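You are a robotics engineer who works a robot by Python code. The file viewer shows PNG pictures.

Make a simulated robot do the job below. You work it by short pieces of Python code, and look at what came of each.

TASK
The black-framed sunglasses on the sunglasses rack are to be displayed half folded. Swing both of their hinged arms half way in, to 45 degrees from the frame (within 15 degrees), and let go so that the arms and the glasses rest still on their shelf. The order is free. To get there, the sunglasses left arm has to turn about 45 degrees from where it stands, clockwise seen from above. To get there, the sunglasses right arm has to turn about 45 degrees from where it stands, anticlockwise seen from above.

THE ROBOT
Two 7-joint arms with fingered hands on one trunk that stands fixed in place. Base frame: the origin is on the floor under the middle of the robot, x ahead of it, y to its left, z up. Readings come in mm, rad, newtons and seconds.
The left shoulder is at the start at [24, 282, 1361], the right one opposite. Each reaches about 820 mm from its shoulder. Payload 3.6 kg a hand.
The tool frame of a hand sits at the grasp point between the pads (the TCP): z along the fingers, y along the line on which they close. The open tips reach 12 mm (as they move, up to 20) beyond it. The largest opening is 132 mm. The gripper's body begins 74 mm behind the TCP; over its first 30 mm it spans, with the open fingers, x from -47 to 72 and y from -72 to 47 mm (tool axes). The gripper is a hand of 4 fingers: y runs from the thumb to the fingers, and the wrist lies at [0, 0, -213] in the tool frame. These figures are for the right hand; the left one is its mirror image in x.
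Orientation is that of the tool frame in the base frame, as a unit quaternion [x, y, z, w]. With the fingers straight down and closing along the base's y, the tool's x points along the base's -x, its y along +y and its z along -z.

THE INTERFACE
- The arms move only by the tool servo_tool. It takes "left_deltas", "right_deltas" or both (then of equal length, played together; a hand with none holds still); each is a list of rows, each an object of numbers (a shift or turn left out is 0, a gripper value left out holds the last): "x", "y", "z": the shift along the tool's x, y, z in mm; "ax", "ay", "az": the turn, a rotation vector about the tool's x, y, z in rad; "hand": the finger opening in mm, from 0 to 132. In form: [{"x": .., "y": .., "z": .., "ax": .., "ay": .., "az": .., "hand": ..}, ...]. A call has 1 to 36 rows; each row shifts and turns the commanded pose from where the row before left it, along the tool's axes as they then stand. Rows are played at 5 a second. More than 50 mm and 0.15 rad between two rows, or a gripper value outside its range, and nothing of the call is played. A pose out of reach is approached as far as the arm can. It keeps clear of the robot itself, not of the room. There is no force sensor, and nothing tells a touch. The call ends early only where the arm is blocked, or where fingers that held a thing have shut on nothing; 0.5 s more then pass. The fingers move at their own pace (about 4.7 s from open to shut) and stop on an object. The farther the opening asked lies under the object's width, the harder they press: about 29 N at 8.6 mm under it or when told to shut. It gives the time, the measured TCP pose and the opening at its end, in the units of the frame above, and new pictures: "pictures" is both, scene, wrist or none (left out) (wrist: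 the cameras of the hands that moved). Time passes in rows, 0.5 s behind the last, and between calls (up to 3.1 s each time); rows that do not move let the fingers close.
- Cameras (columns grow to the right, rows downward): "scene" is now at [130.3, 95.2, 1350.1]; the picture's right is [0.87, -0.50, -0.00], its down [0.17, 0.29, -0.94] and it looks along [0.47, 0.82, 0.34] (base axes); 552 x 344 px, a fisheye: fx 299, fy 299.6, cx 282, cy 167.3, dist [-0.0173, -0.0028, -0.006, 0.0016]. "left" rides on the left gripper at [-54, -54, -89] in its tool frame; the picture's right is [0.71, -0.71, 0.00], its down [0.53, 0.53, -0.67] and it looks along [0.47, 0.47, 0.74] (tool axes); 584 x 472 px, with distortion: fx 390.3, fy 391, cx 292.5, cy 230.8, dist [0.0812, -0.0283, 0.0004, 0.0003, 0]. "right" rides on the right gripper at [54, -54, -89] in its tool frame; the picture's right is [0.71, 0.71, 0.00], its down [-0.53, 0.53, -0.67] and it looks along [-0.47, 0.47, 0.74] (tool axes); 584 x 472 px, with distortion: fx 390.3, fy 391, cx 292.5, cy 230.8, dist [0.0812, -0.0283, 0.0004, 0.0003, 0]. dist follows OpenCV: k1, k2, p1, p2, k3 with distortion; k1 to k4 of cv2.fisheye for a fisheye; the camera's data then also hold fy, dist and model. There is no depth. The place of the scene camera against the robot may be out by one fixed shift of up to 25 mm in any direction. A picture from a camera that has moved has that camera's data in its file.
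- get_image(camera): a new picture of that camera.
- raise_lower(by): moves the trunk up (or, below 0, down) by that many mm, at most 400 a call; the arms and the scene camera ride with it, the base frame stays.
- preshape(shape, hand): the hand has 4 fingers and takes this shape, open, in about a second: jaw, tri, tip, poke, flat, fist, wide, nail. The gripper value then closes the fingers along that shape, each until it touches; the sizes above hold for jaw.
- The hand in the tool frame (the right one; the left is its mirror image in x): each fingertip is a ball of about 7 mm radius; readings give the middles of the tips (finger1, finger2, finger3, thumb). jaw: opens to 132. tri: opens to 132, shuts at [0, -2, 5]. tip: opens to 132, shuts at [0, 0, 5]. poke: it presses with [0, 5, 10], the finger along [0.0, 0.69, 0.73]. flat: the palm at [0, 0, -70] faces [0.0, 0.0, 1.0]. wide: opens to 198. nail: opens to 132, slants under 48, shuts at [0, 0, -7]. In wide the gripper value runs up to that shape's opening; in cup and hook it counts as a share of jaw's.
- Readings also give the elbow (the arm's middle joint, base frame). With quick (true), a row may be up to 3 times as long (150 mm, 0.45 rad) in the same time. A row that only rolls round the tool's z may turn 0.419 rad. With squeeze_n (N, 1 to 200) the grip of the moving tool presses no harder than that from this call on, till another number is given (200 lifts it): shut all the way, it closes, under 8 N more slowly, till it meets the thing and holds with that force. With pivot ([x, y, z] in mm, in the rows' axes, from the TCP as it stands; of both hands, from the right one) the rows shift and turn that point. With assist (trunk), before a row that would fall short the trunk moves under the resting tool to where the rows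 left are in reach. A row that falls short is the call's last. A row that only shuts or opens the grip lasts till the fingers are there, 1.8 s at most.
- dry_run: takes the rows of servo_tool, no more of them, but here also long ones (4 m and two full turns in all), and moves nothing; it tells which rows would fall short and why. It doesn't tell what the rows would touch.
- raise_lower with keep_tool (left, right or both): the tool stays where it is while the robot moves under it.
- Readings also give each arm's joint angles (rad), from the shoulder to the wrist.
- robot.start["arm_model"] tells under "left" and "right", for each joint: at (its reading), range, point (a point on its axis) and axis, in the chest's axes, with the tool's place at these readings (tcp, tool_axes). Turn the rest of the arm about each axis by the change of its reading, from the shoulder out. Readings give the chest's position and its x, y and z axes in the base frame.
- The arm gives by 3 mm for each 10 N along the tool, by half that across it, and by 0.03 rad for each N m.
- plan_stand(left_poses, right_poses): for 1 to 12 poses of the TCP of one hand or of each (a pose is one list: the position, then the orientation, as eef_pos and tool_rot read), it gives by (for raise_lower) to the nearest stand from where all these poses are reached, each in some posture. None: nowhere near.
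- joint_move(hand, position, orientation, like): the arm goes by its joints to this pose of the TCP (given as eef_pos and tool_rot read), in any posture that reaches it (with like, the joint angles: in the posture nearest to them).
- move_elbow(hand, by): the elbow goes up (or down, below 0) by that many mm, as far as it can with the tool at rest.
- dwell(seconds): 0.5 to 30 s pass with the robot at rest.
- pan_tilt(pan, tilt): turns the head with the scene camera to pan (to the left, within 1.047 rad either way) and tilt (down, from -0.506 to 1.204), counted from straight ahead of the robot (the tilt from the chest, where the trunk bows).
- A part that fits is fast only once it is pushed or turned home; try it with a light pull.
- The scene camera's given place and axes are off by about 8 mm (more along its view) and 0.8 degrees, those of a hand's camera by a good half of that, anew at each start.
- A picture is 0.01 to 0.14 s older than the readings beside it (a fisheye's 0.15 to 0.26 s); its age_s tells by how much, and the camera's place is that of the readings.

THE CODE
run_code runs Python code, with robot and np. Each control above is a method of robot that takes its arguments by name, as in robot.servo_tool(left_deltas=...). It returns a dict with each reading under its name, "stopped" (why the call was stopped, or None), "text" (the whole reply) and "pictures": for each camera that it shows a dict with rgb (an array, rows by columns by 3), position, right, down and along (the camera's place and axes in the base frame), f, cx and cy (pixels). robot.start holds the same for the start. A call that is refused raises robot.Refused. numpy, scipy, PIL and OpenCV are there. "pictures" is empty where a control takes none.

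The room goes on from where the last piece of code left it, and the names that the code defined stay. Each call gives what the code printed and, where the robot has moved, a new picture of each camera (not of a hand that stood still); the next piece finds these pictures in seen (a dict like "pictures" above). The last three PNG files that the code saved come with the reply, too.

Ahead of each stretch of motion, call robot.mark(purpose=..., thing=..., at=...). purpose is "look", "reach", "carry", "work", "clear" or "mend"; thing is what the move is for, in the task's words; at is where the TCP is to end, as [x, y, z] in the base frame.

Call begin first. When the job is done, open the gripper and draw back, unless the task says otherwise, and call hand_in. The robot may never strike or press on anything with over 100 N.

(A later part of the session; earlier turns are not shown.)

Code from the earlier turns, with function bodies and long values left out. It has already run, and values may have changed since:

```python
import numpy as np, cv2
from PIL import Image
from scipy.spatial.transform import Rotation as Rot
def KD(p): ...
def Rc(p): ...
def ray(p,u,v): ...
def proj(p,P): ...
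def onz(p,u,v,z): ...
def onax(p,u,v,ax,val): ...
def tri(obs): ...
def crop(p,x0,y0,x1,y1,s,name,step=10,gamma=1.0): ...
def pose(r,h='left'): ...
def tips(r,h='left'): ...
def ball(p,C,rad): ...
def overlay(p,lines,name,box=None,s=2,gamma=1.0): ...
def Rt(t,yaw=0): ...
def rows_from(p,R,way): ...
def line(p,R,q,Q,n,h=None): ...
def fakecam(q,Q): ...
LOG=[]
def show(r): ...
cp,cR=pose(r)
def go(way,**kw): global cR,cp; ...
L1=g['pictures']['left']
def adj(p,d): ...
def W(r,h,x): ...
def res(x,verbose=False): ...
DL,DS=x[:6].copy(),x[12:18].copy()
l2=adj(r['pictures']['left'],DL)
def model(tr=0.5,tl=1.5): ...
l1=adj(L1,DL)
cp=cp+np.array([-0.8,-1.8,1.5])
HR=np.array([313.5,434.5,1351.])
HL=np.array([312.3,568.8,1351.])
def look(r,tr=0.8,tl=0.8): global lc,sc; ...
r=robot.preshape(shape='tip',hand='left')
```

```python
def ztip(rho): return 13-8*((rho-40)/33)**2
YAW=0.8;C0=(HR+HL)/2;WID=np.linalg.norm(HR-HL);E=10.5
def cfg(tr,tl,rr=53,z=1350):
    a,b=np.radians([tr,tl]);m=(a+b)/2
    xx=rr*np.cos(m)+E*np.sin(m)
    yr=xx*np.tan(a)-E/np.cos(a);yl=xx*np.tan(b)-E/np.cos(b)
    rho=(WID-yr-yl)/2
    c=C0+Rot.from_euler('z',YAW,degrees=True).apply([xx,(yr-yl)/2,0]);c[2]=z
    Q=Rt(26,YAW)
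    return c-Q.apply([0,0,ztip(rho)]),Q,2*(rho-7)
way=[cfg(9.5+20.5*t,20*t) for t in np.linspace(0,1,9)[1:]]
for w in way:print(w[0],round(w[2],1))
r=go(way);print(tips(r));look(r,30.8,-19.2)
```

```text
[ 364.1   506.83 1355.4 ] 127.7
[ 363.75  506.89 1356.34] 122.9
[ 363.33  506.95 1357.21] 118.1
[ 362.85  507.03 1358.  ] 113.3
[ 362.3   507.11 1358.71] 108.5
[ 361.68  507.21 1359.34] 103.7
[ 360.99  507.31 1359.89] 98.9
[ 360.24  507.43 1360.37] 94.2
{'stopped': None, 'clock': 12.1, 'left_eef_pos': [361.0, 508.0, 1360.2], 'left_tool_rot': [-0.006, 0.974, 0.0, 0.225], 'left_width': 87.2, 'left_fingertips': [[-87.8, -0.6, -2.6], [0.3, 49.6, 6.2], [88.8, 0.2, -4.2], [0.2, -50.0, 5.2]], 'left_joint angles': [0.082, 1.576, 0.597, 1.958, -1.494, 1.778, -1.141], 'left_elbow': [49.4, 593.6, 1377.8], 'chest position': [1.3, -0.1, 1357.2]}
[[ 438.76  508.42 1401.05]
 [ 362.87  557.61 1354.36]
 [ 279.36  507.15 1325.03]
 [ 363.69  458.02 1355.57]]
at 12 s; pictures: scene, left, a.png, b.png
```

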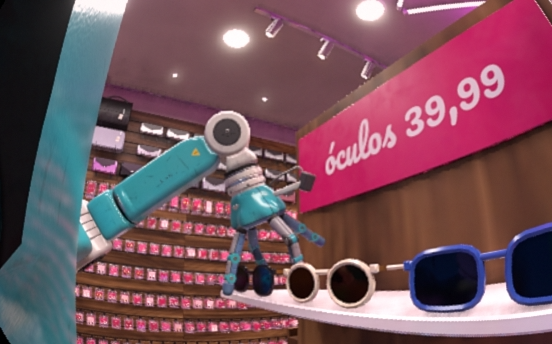

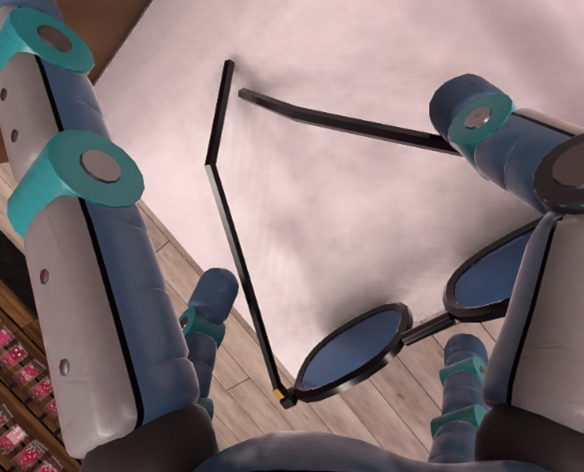

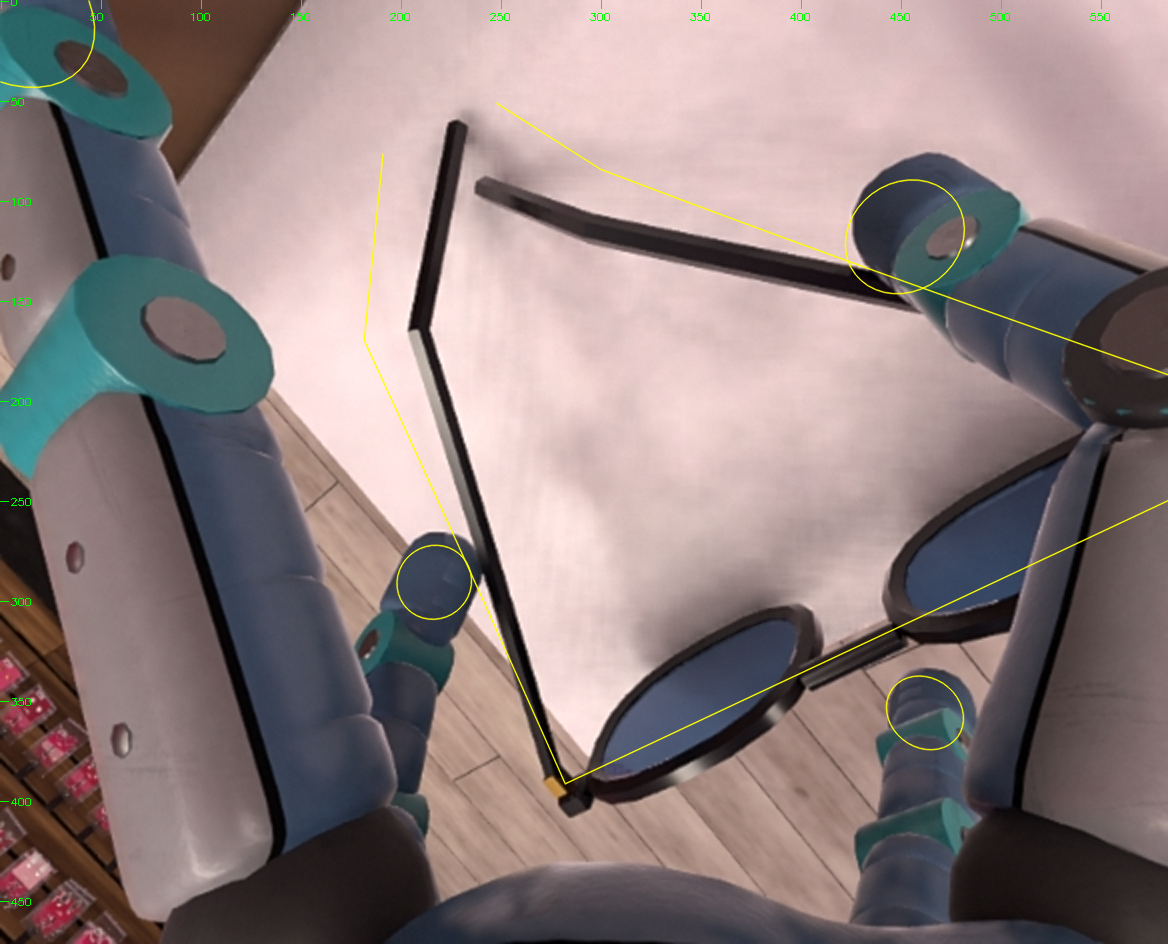

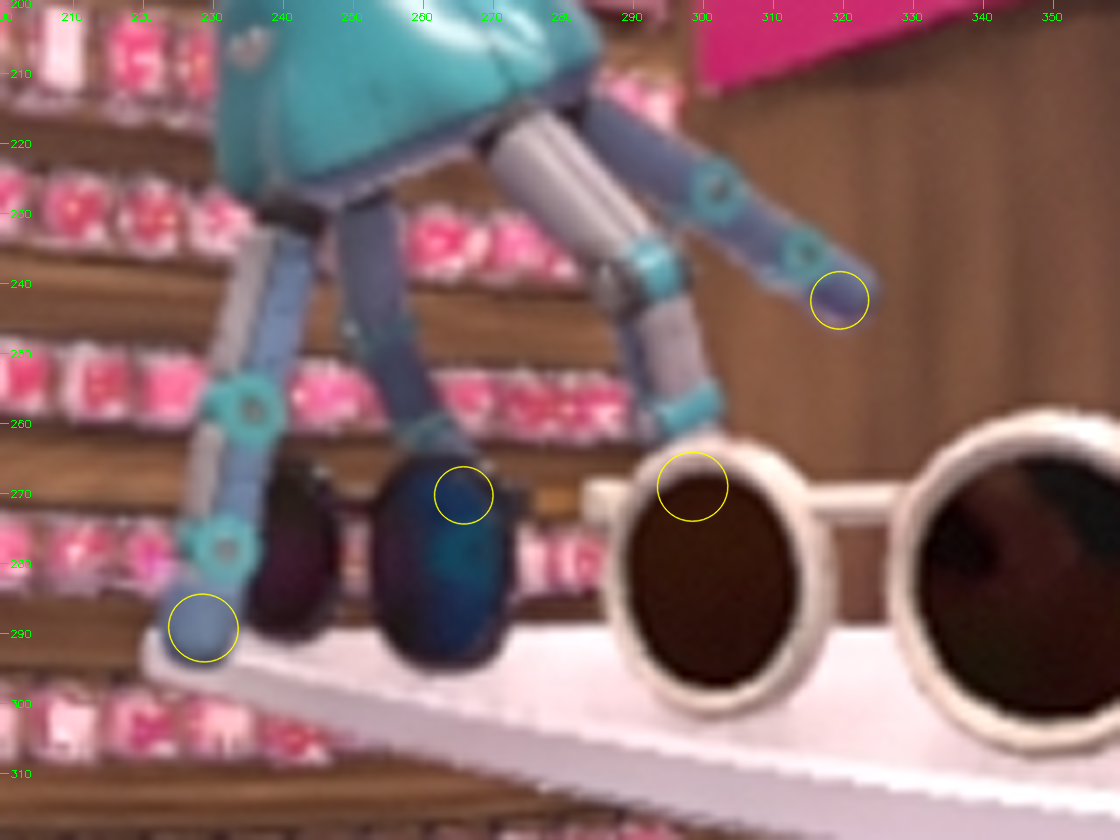

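```python
def ang(a,b): d=b-a;return np.degrees(np.arctan2(d[1],d[0]))
z=1351
Lb,Lh=onz(lc,209.5,164,z),onz(lc,282,397,z);Rb,Rm=onz(lc,295,113,z),onz(lc,440,143,z)
print(Lh,Lb,ang(Lh,Lb),Rb,Rm,ang(Rm,Rb),ang(HR,Rb))
print('block',onz(lc,287,401,z),'bridge',onz(lc,426,329,1349))
print('tips',onz(lc,228.5,63,1320),onz(lc,240,92,1320))
crop(lc,180,40,340,190,7,'a.png',10,gamma=.7)
```

```text
[ 309.99  570.82 1351.  ] [ 399.45  526.13 1351.  ] -26.541806370100705 [ 392.47  491.12 1351.  ] [ 359.32  463.83 1351.  ] 39.46070026672808 35.63846064244948
block [ 307.45  570.12 1351.  ] bridge [ 309.37  502.31 1349.  ]
tips [ 427.12  509.59 1320.  ] [ 416.7  513.2 1320. ]
at 12 s; pictures: a.png
```

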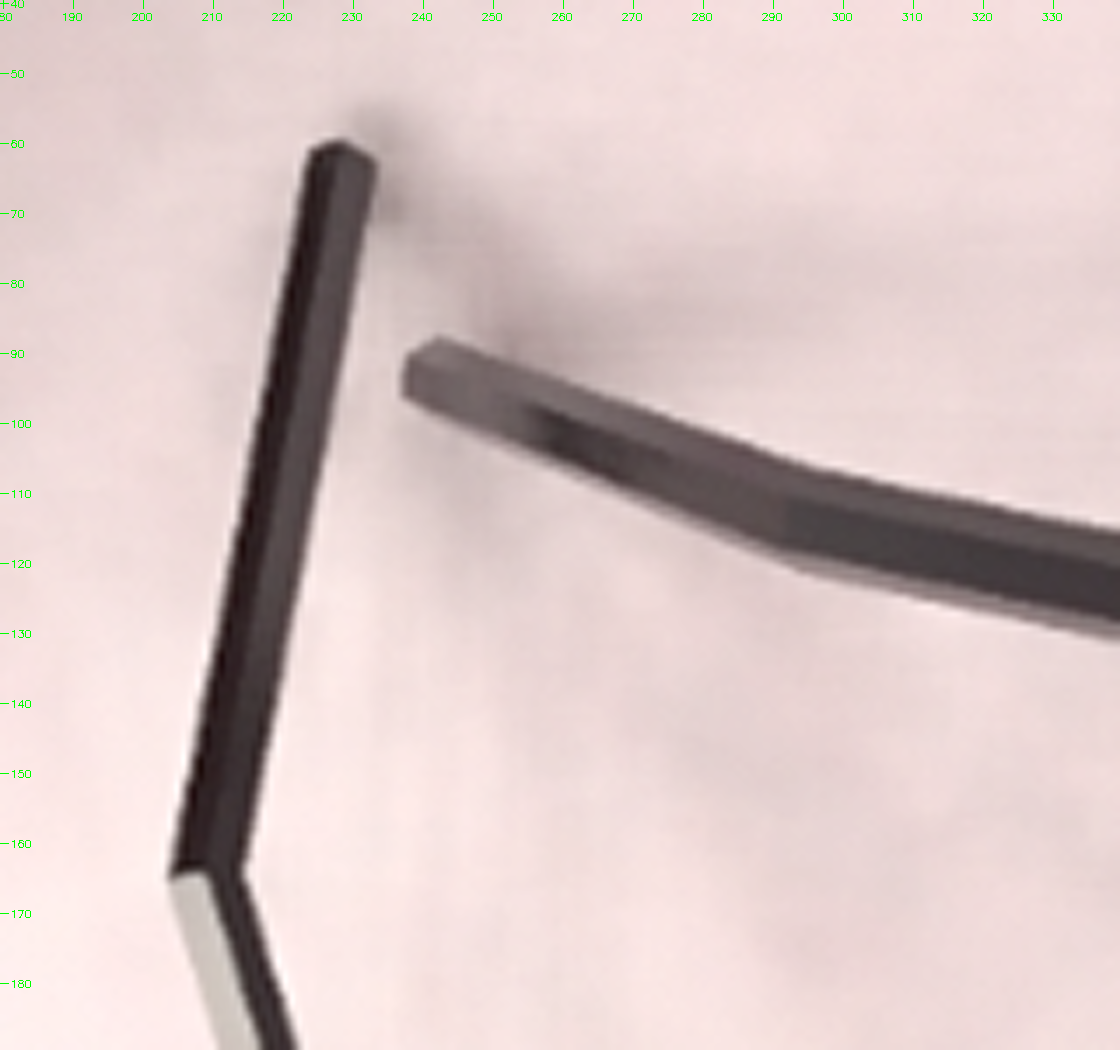

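```python
def ztip(rho): return 5.7
E=12
q,Q,h=cfg(46,38,rr=53,z=1351.5);print(q,h)
way=[(cp+(q-cp)*t,Q,94.2+(76-94.2)*t) for t in np.linspace(0,1,6)[1:]]
r=go(way);print(tips(r));look(r,46.8,-37.2)
```

```text
[ 357.74  507.28 1356.62] 66.6616719214208
{'stopped': None, 'clock': 14.3, 'left_eef_pos': [358.7, 508.1, 1357.2], 'left_tool_rot': [-0.006, 0.974, 0.0, 0.225], 'left_width': 76.3, 'left_fingertips': [[-93.1, -0.6, -5.5], [-0.3, 45.1, 5.5], [93.8, -0.2, -8.0], [-0.4, -45.8, 4.7]], 'left_joint angles': [0.073, 1.562, 0.607, 1.969, -1.501, 1.784, -1.14], 'left_elbow': [48.7, 594.3, 1377.8], 'chest position': [1.3, -0.1, 1357.2]}
[[ 439.96  508.57 1402.98]
 [ 360.85  553.22 1352.27]
 [ 270.9   506.78 1323.25]
 [ 361.66  462.32 1353.28]]
at 14 s; pictures: scene, left, a.png, b.png
```

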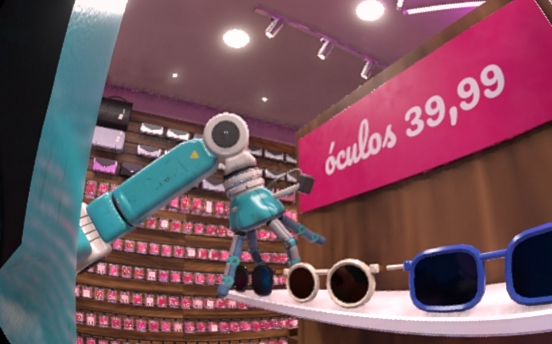

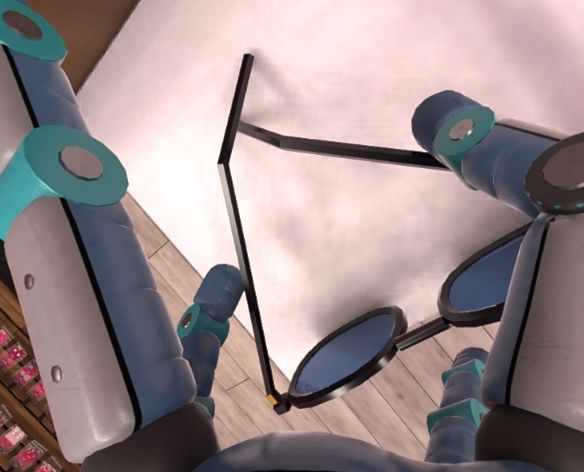

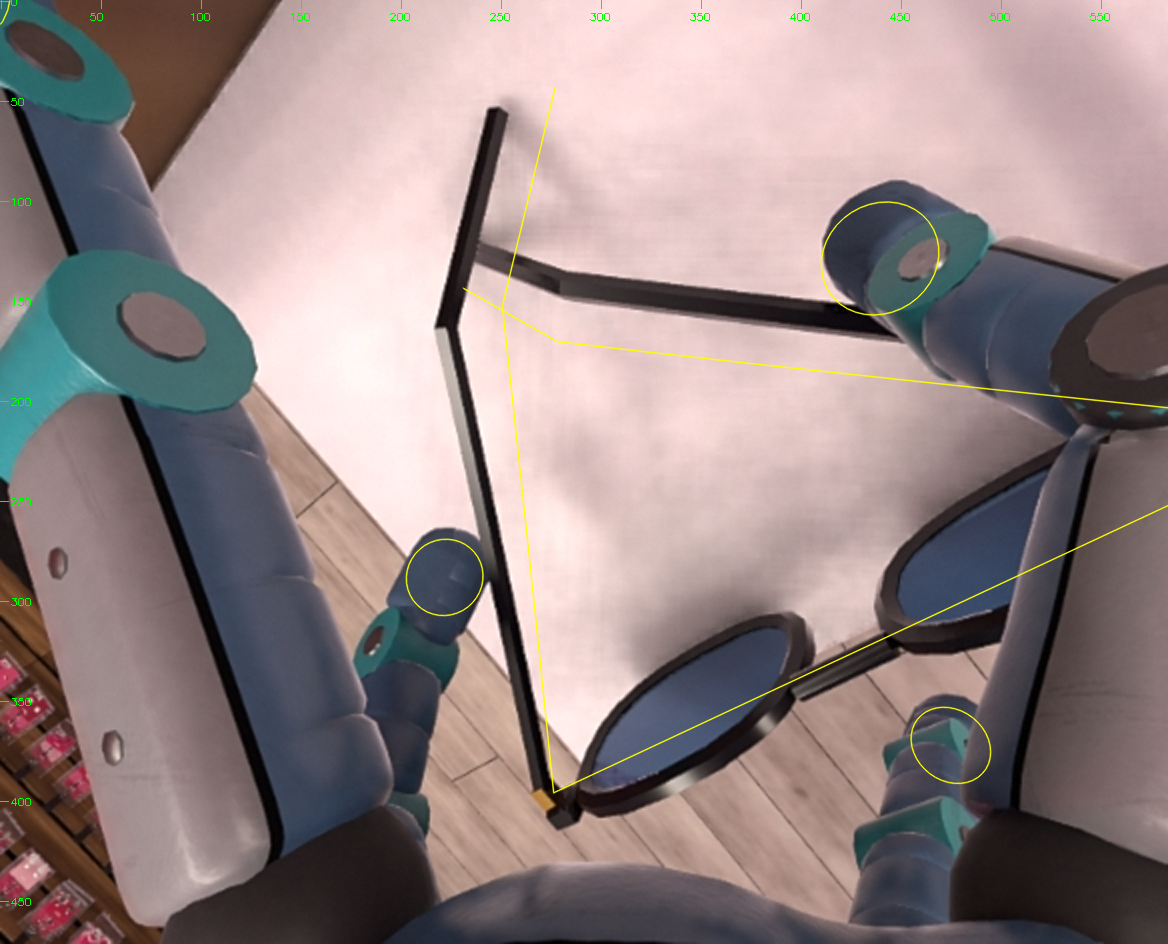

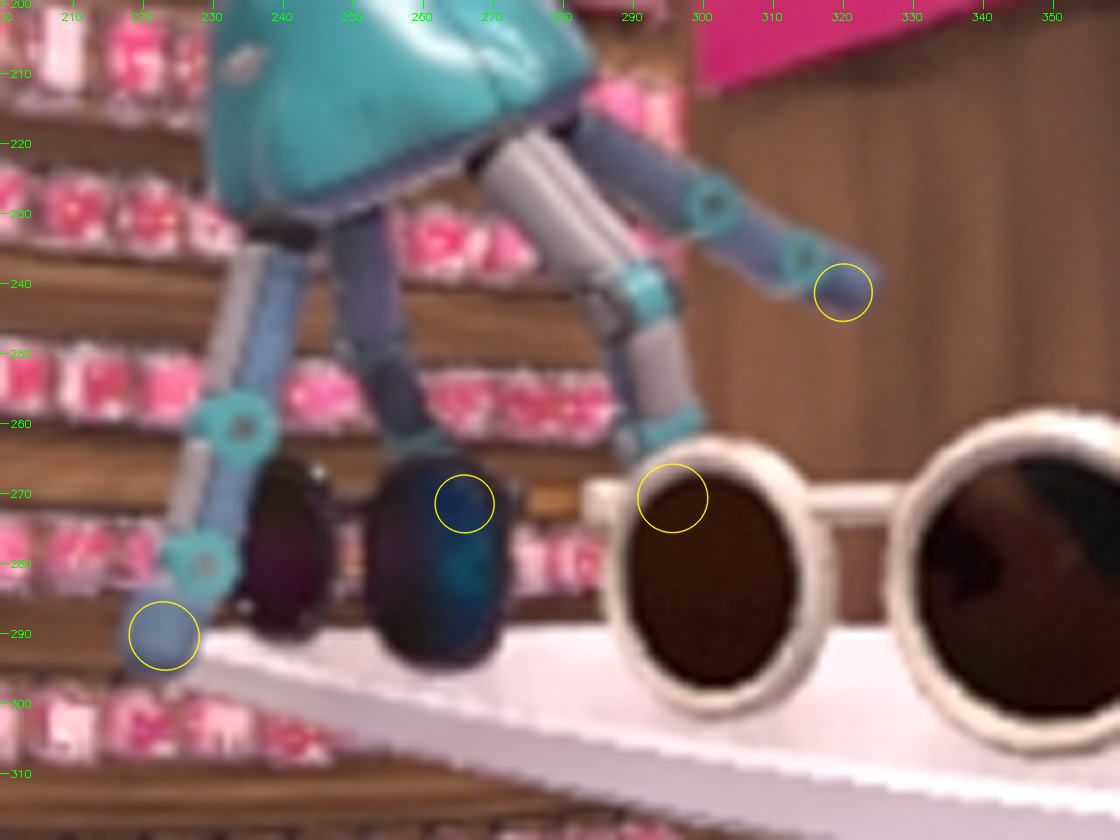

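```python
Lb,Lh=onz(lc,223,163,z),onz(lc,276,403,z);Rb,Rm=onz(lc,280,141.5,z),onz(lc,410,157,z)
print(Lh,Lb,ang(Lh,Lb),Rb,Rm,ang(Rm,Rb),ang(HR,Rb))
print('block',onz(lc,281.5,407,z),'bridge',onz(lc,422,335,1349))
print('tip',onz(lc,248.5,56,1320),'L line',ang(onz(lc,271,392,z),Lb))
crop(lc,220,320,420,450,7,'a.png',10,gamma=.7)
crop(lc,190,40,350,190,7,'b.png',10,gamma=.7)
```

```text
[ 309.49  571.4  1351.  ] [ 393.84  519.71 1351.  ] -31.501942138083923 [ 386.74  499.47 1351.  ] [ 359.7   472.23 1351.  ] 45.206952592973124 41.574456669997964
block [ 306.93  570.51 1351.  ] bridge [ 308.72  503.55 1349.  ]
tip [ 419.87  500.8  1320.  ] L line -32.22496223888606
at 14 s; pictures: a.png, b.png
```

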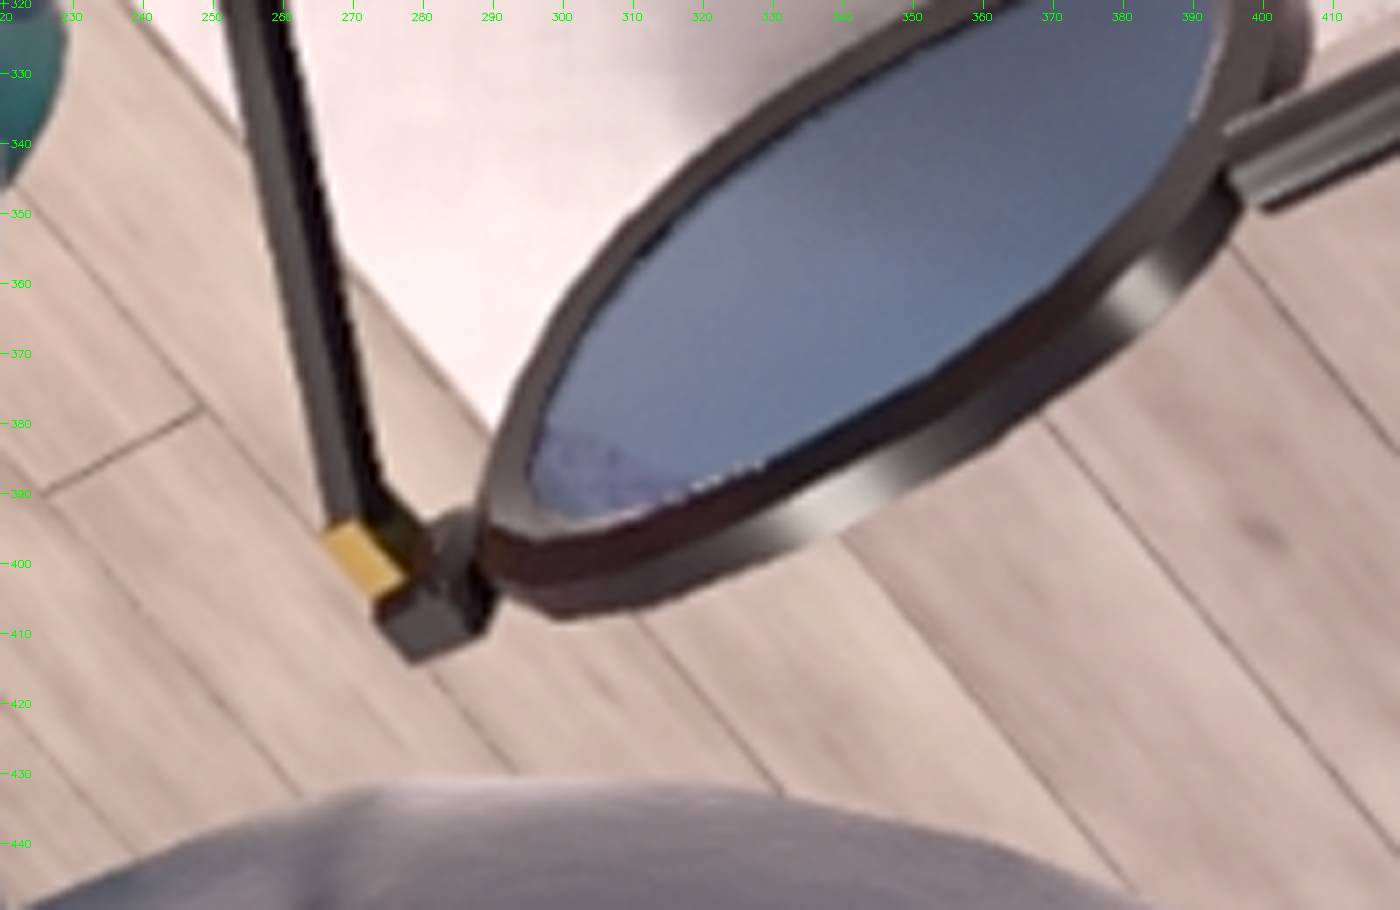

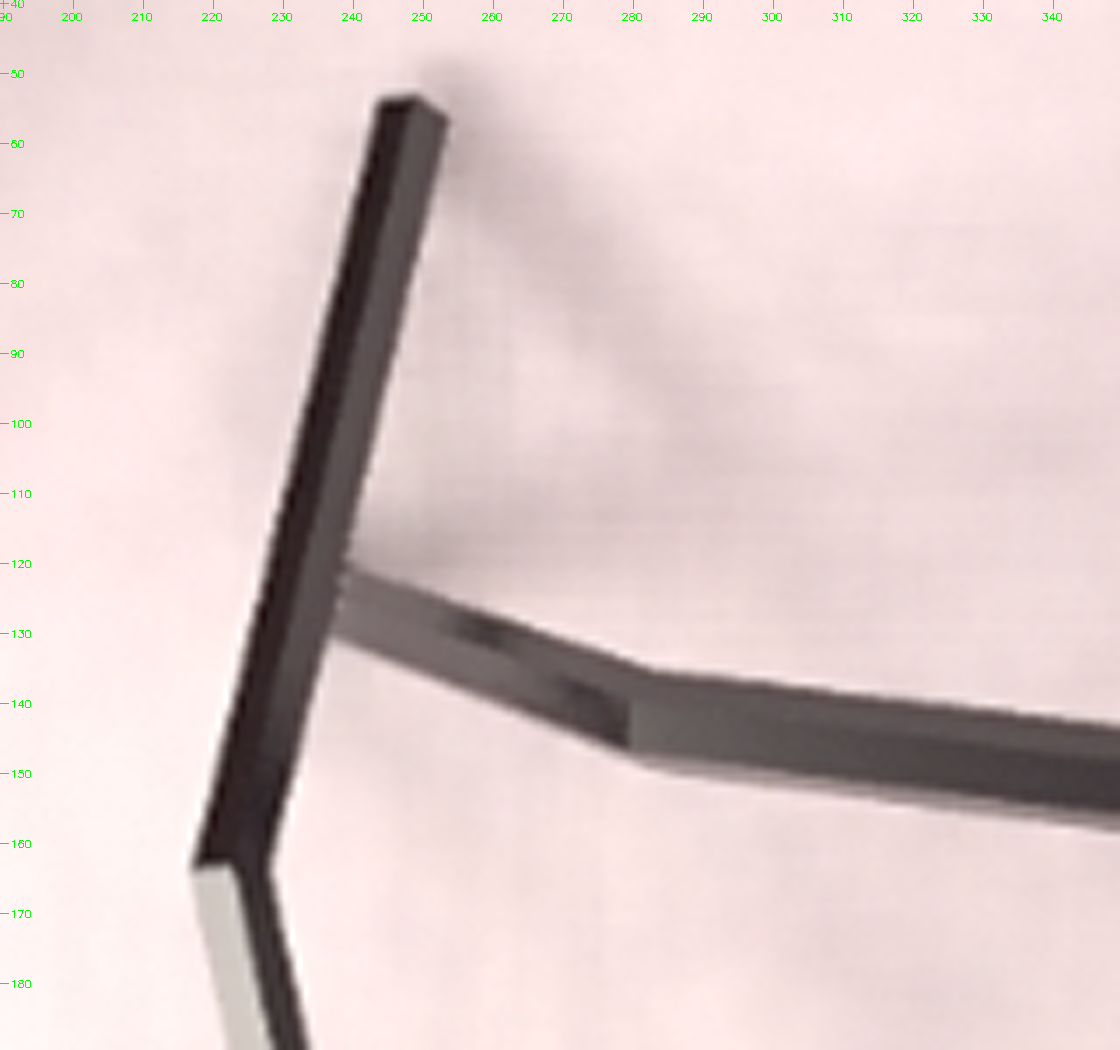

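```python
HR=np.array([322.5,435.,1351.]);HL=np.array([315.,569.5,1351.])
def model(tr=0.5,tl=1.5):
    out=[]
    for H,t,Lg in((HR,tr,91),(HL,tl,93)):
        d=np.array([np.cos(np.radians(t)),np.sin(np.radians(t)),0])
        out.append(np.array([H+d*k for k in np.linspace(0,Lg,8)]+[H+d*(Lg+32)+[0,0,-31]]))
    return out
q=cp+np.array([0,-5.4,-0.5])
robot.mark(purpose='work',thing='sunglasses left arm',at=[float(v) for v in q])
way=[(cp+(q-cp)*t,cR,76-10*t) for t in np.linspace(0,1,4)[1:]]
r=go(way);print(tips(r));look(r,45.3,-41.7)
```

```text
{'stopped': None, 'clock': 15.4, 'left_eef_pos': [357.2, 501.9, 1356.1], 'left_tool_rot': [-0.006, 0.974, 0.0, 0.225], 'left_width': 60.3, 'left_fingertips': [[-91.7, 0.1, -6.2], [-0.5, 35.2, 4.5], [93.8, -0.2, -8.0], [-0.1, -37.1, 5.6]], 'left_joint angles': [0.073, 1.562, 0.607, 1.988, -1.497, 1.784, -1.119], 'left_elbow': [48.7, 594.3, 1377.8], 'chest position': [1.3, -0.1, 1357.2]}
[[ 436.88  503.06 1401.89]
 [ 359.21  537.12 1352.18]
 [ 269.4   500.58 1322.15]
 [ 360.18  464.82 1351.21]]
at 15 s; pictures: scene, left, a.png, b.png
```

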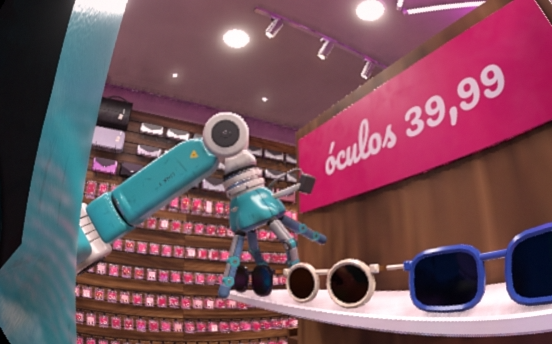

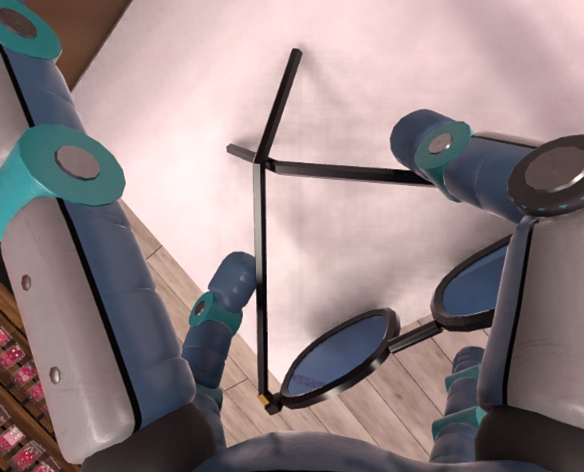

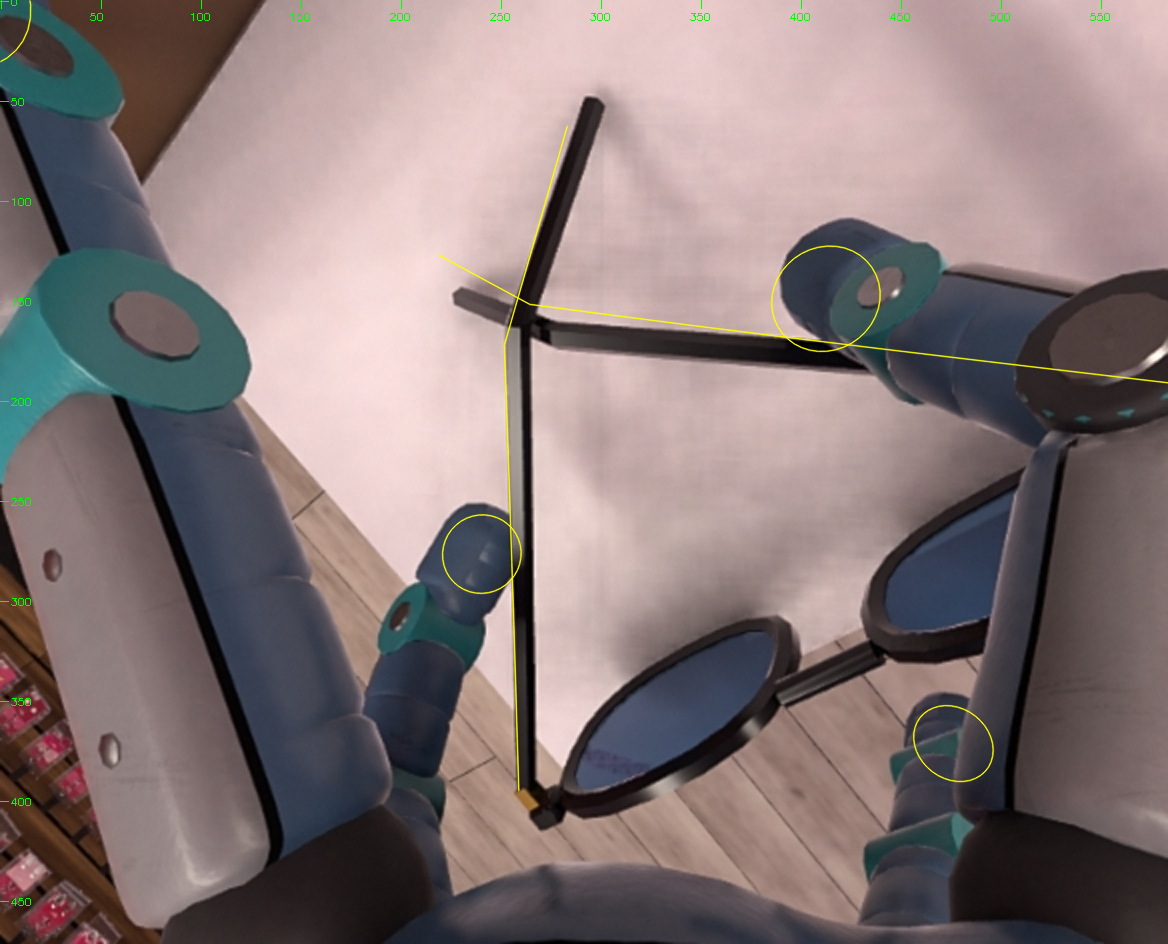

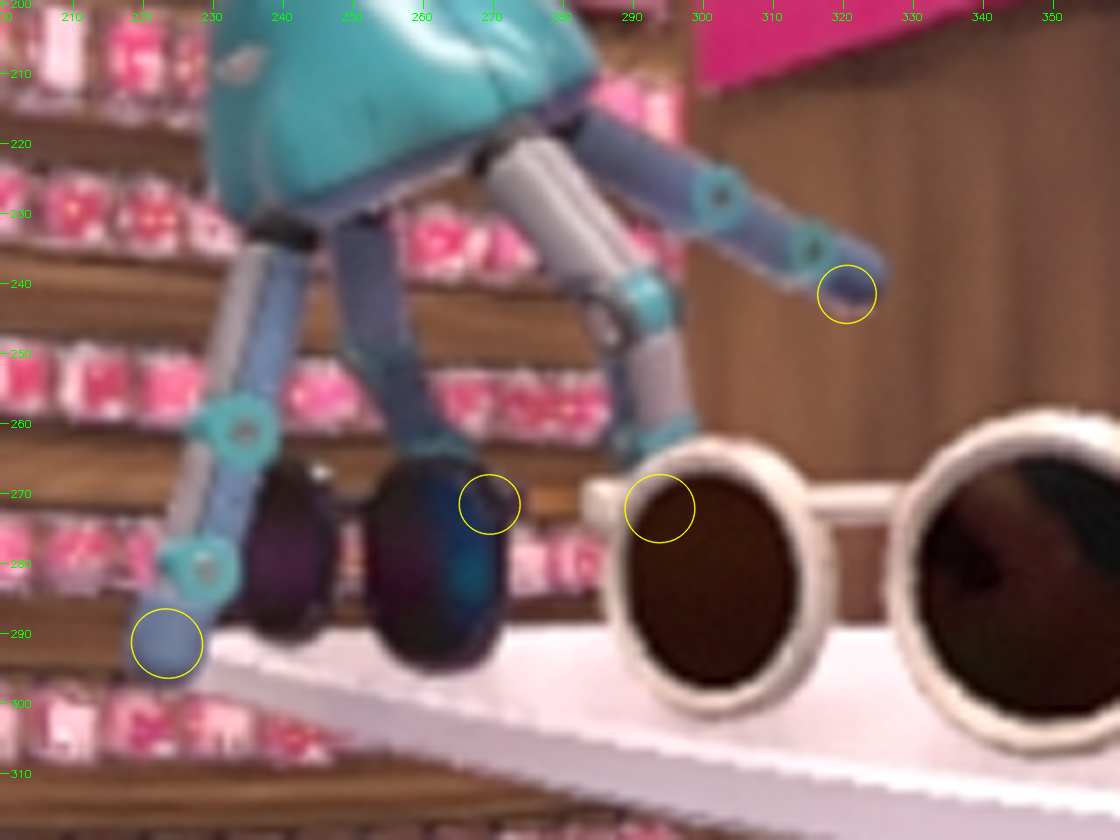

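```python
Lb,Lh=onz(lc,259.5,163,z),onz(lc,263.5,391,z);Rb,Rm=onz(lc,276,167,z),onz(lc,400,175.5,z)
print(Lh,Lb,ang(Lh,Lb),Rb,Rm,ang(Rm,Rb))
b1,b2=onz(lc,389.5,346.5,1349),onz(lc,439,326.5,1349)
print('block',onz(lc,272.5,407,z),'bridge',b1,b2,ang(b2,b1))
def ortho(c,z,name,x0=280,x1=470,y0=400,y1=600,k=5):
    X,Y=np.meshgrid(np.arange(x1,x0,-1/k),np.arange(y1,y0,-1/k),indexing='ij')
    uv=proj(c,np.c_[X.ravel(),Y.ravel(),np.full(X.size,z)]).reshape(*X.shape,2).astype(np.float32)
    im=cv2.remap(c['rgb'],uv[...,0],uv[...,1],cv2.INTER_CUBIC);Image.fromarray(im).save(name);return im
ortho(lc,1351,'a.png')
crop(lc,200,90,340,220,8,'b.png',10,gamma=.7)
```

```text
[ 315.48  566.17 1351.  ] [ 384.83  503.43 1351.  ] -42.13461064631546 [ 380.53  499.84 1351.  ] [ 355.95  471.5  1351.  ] 49.06729356525034
block [ 307.61  568.08 1351.  ] bridge [ 308.83  509.68 1349.  ] [ 308.11  491.14 1349.  ] 87.78564043364763
at 15 s; pictures: a.png, b.png
```

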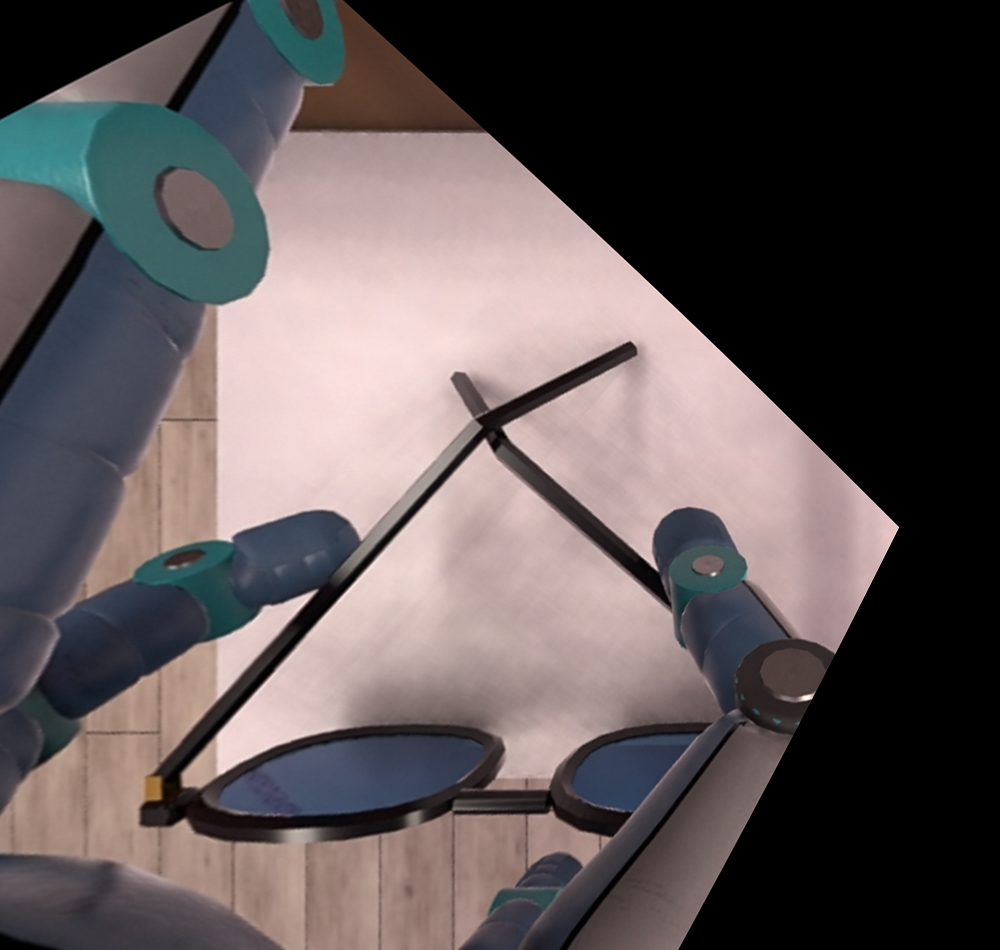

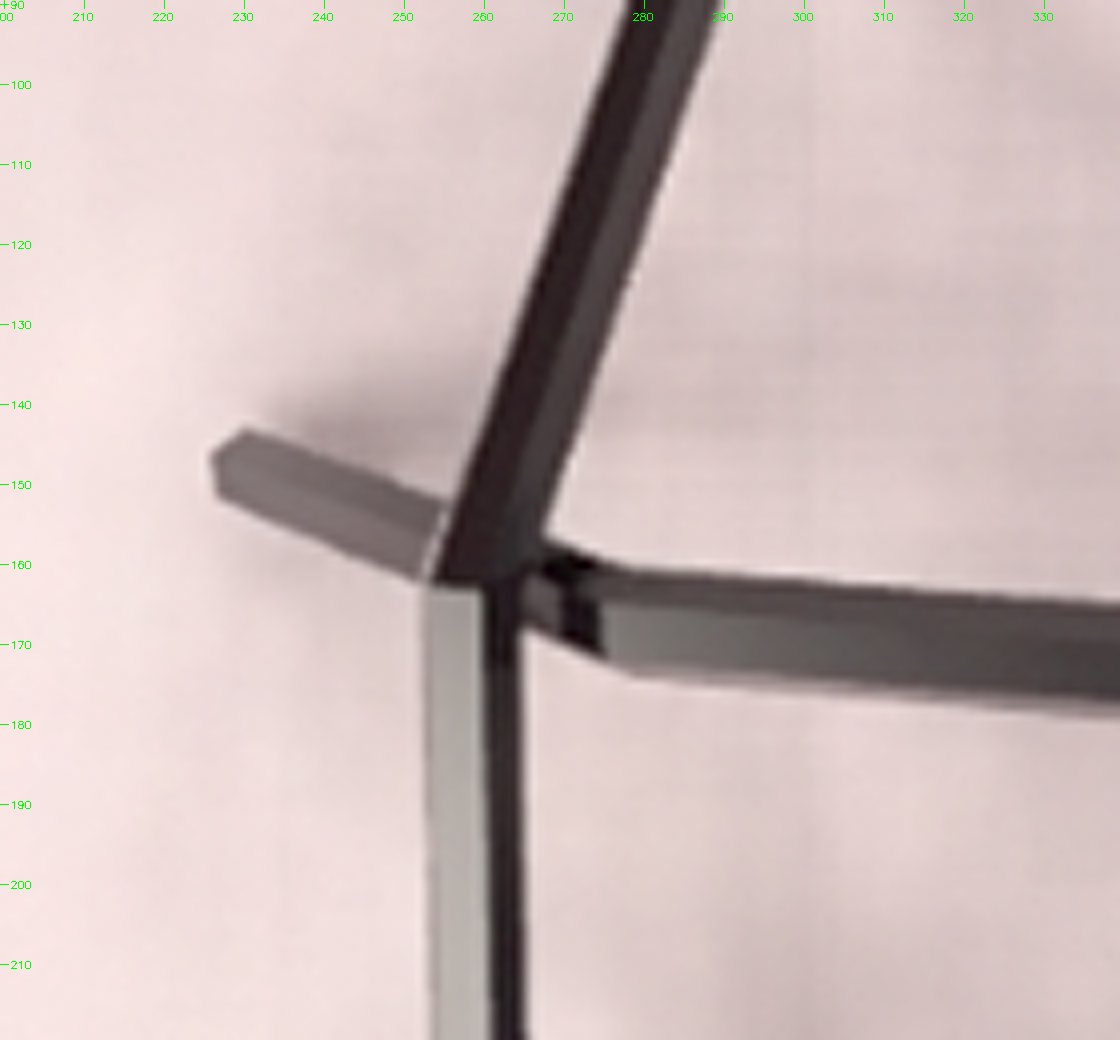

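```python
end=np.array([300,490,1465.])
robot.mark(purpose='clear',thing='black-framed sunglasses',at=[float(v) for v in end])
a=cp.copy()
way=[(a,cR,82)]
B=[a,a+[2,0,55],a+[-10,-2,90],end]
for t in np.linspace(0,1,10)[1:]:
    u=0.4*t+0.6*(3*t*t-2*t**3)
    way.append(((1-u)**3*B[0]+3*u*(1-u)**2*B[1]+3*u*u*(1-u)*B[2]+u**3*B[3],cR,82+50*t))
print(robot.dry_run(left_deltas=rows_from(cp,cR,way))['text'])
r=go(way);look(r,49,-42)
ortho(lc,1351,'a.png',y0=380,y1=600)
```

```text
every row is in reach
left fingertips at the last pose, as now bent (base frame): [[380.0, 491.0, 1510.0], [302.0, 525.0, 1459.0], [212.0, 489.0, 1430.0], [303.0, 453.0, 1460.0]]
{'stopped': None, 'clock': 18.3, 'left_eef_pos': [299.7, 489.6, 1463.8], 'left_tool_rot': [-0.006, 0.974, 0.0, 0.225], 'left_width': 131.0, 'left_fingertips': [[-94.1, 0.1, -7.3], [0.2, 73.7, 4.6], [93.2, -0.4, -6.6], [-0.6, -72.5, 5.3]], 'left_joint angles': [0.162, 1.73, 0.813, 1.868, -1.272, 2.011, -1.072], 'left_elbow': [48.1, 584.9, 1434.3], 'chest position': [0.9, 0.2, 1358.8]}
at 18 s; pictures: scene, left, b.png, a.png
```

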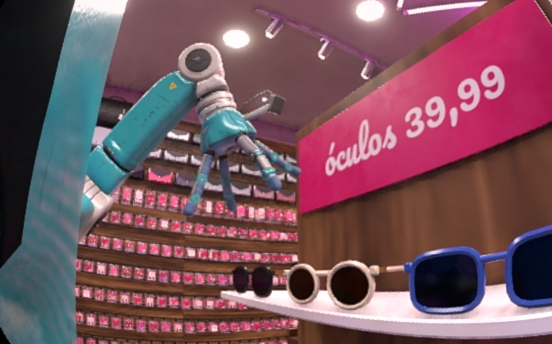

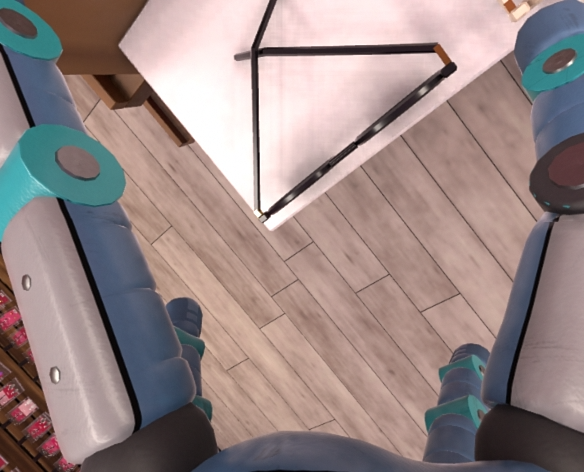

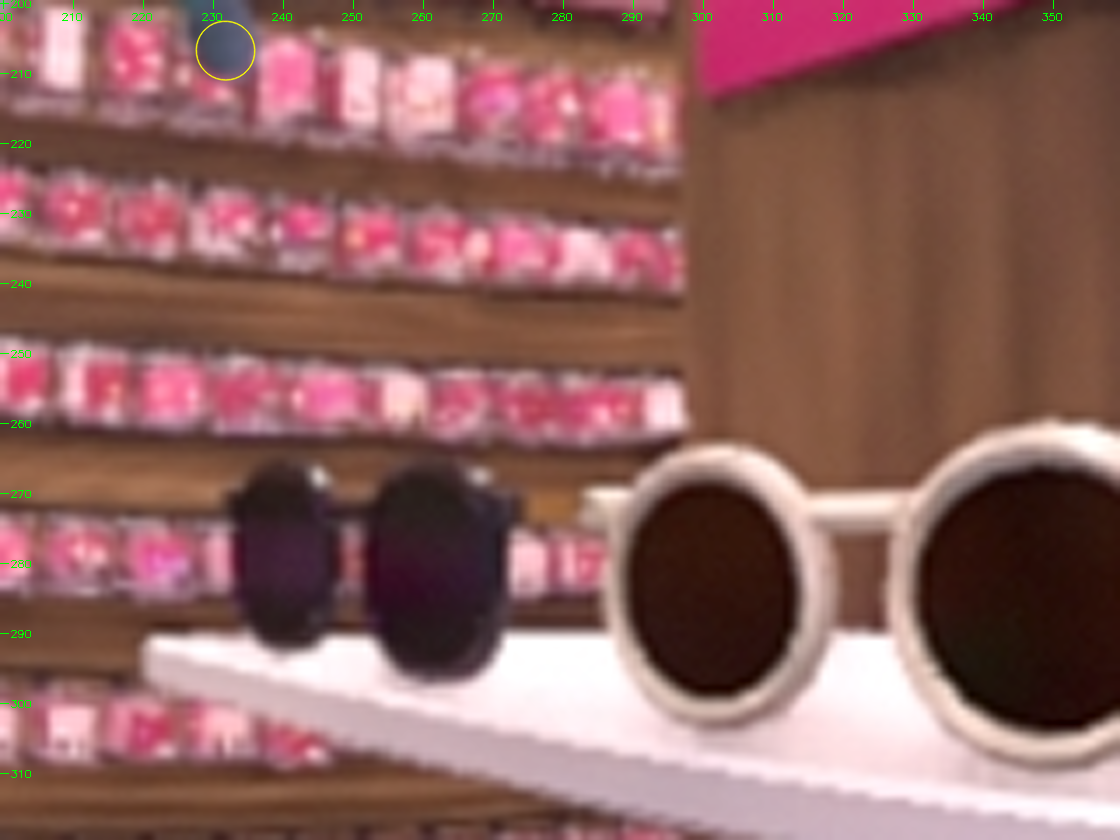

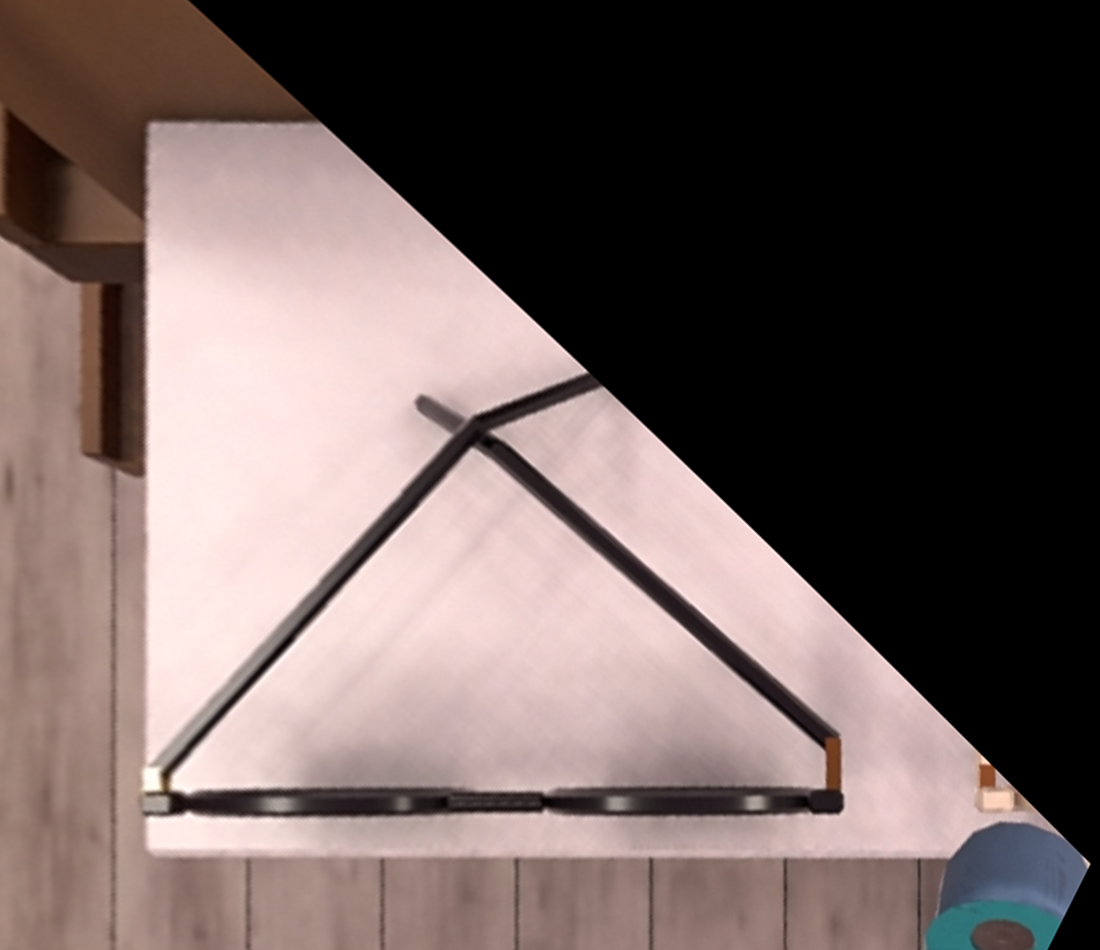

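```python
A=ortho(lc,1351,'b.png',y0=380,y1=600)
robot.dwell(seconds=2)
l3=adj(robot.get_image(camera='left')['pictures']['left'],DL)
Bm=ortho(l3,1351,'a.png',y0=380,y1=600)
def fit(im,p,q):
    g=im.astype(float).mean(2);pts=[]
    for t in np.linspace(.1,.9,30):
        x=int(p[0]+(q[0]-p[0])*t);y=int(p[1]+(q[1]-p[1])*t);ys=np.arange(y-25,y+26);m=g[ys,x]<140
        if m.any():pts.append((x,ys[m].mean()))
    pts=np.array(pts);return np.degrees(np.arctan(np.polyfit(pts[:,0],pts[:,1],1)[0]))
for im in(A,Bm):print('left',fit(im,(163,772),(476,425)),'right',fit(im,(830,742),(497,448)),'frame',fit(im,(160,803),(830,801)))
```

```text
left -48.342276357021234 right 41.23901850746406 frame -0.6650605015401716
left -48.57133705423557 right 41.25575794066263 frame -0.435836269574247
at 20 s; pictures: scene, b.png, a.png
```

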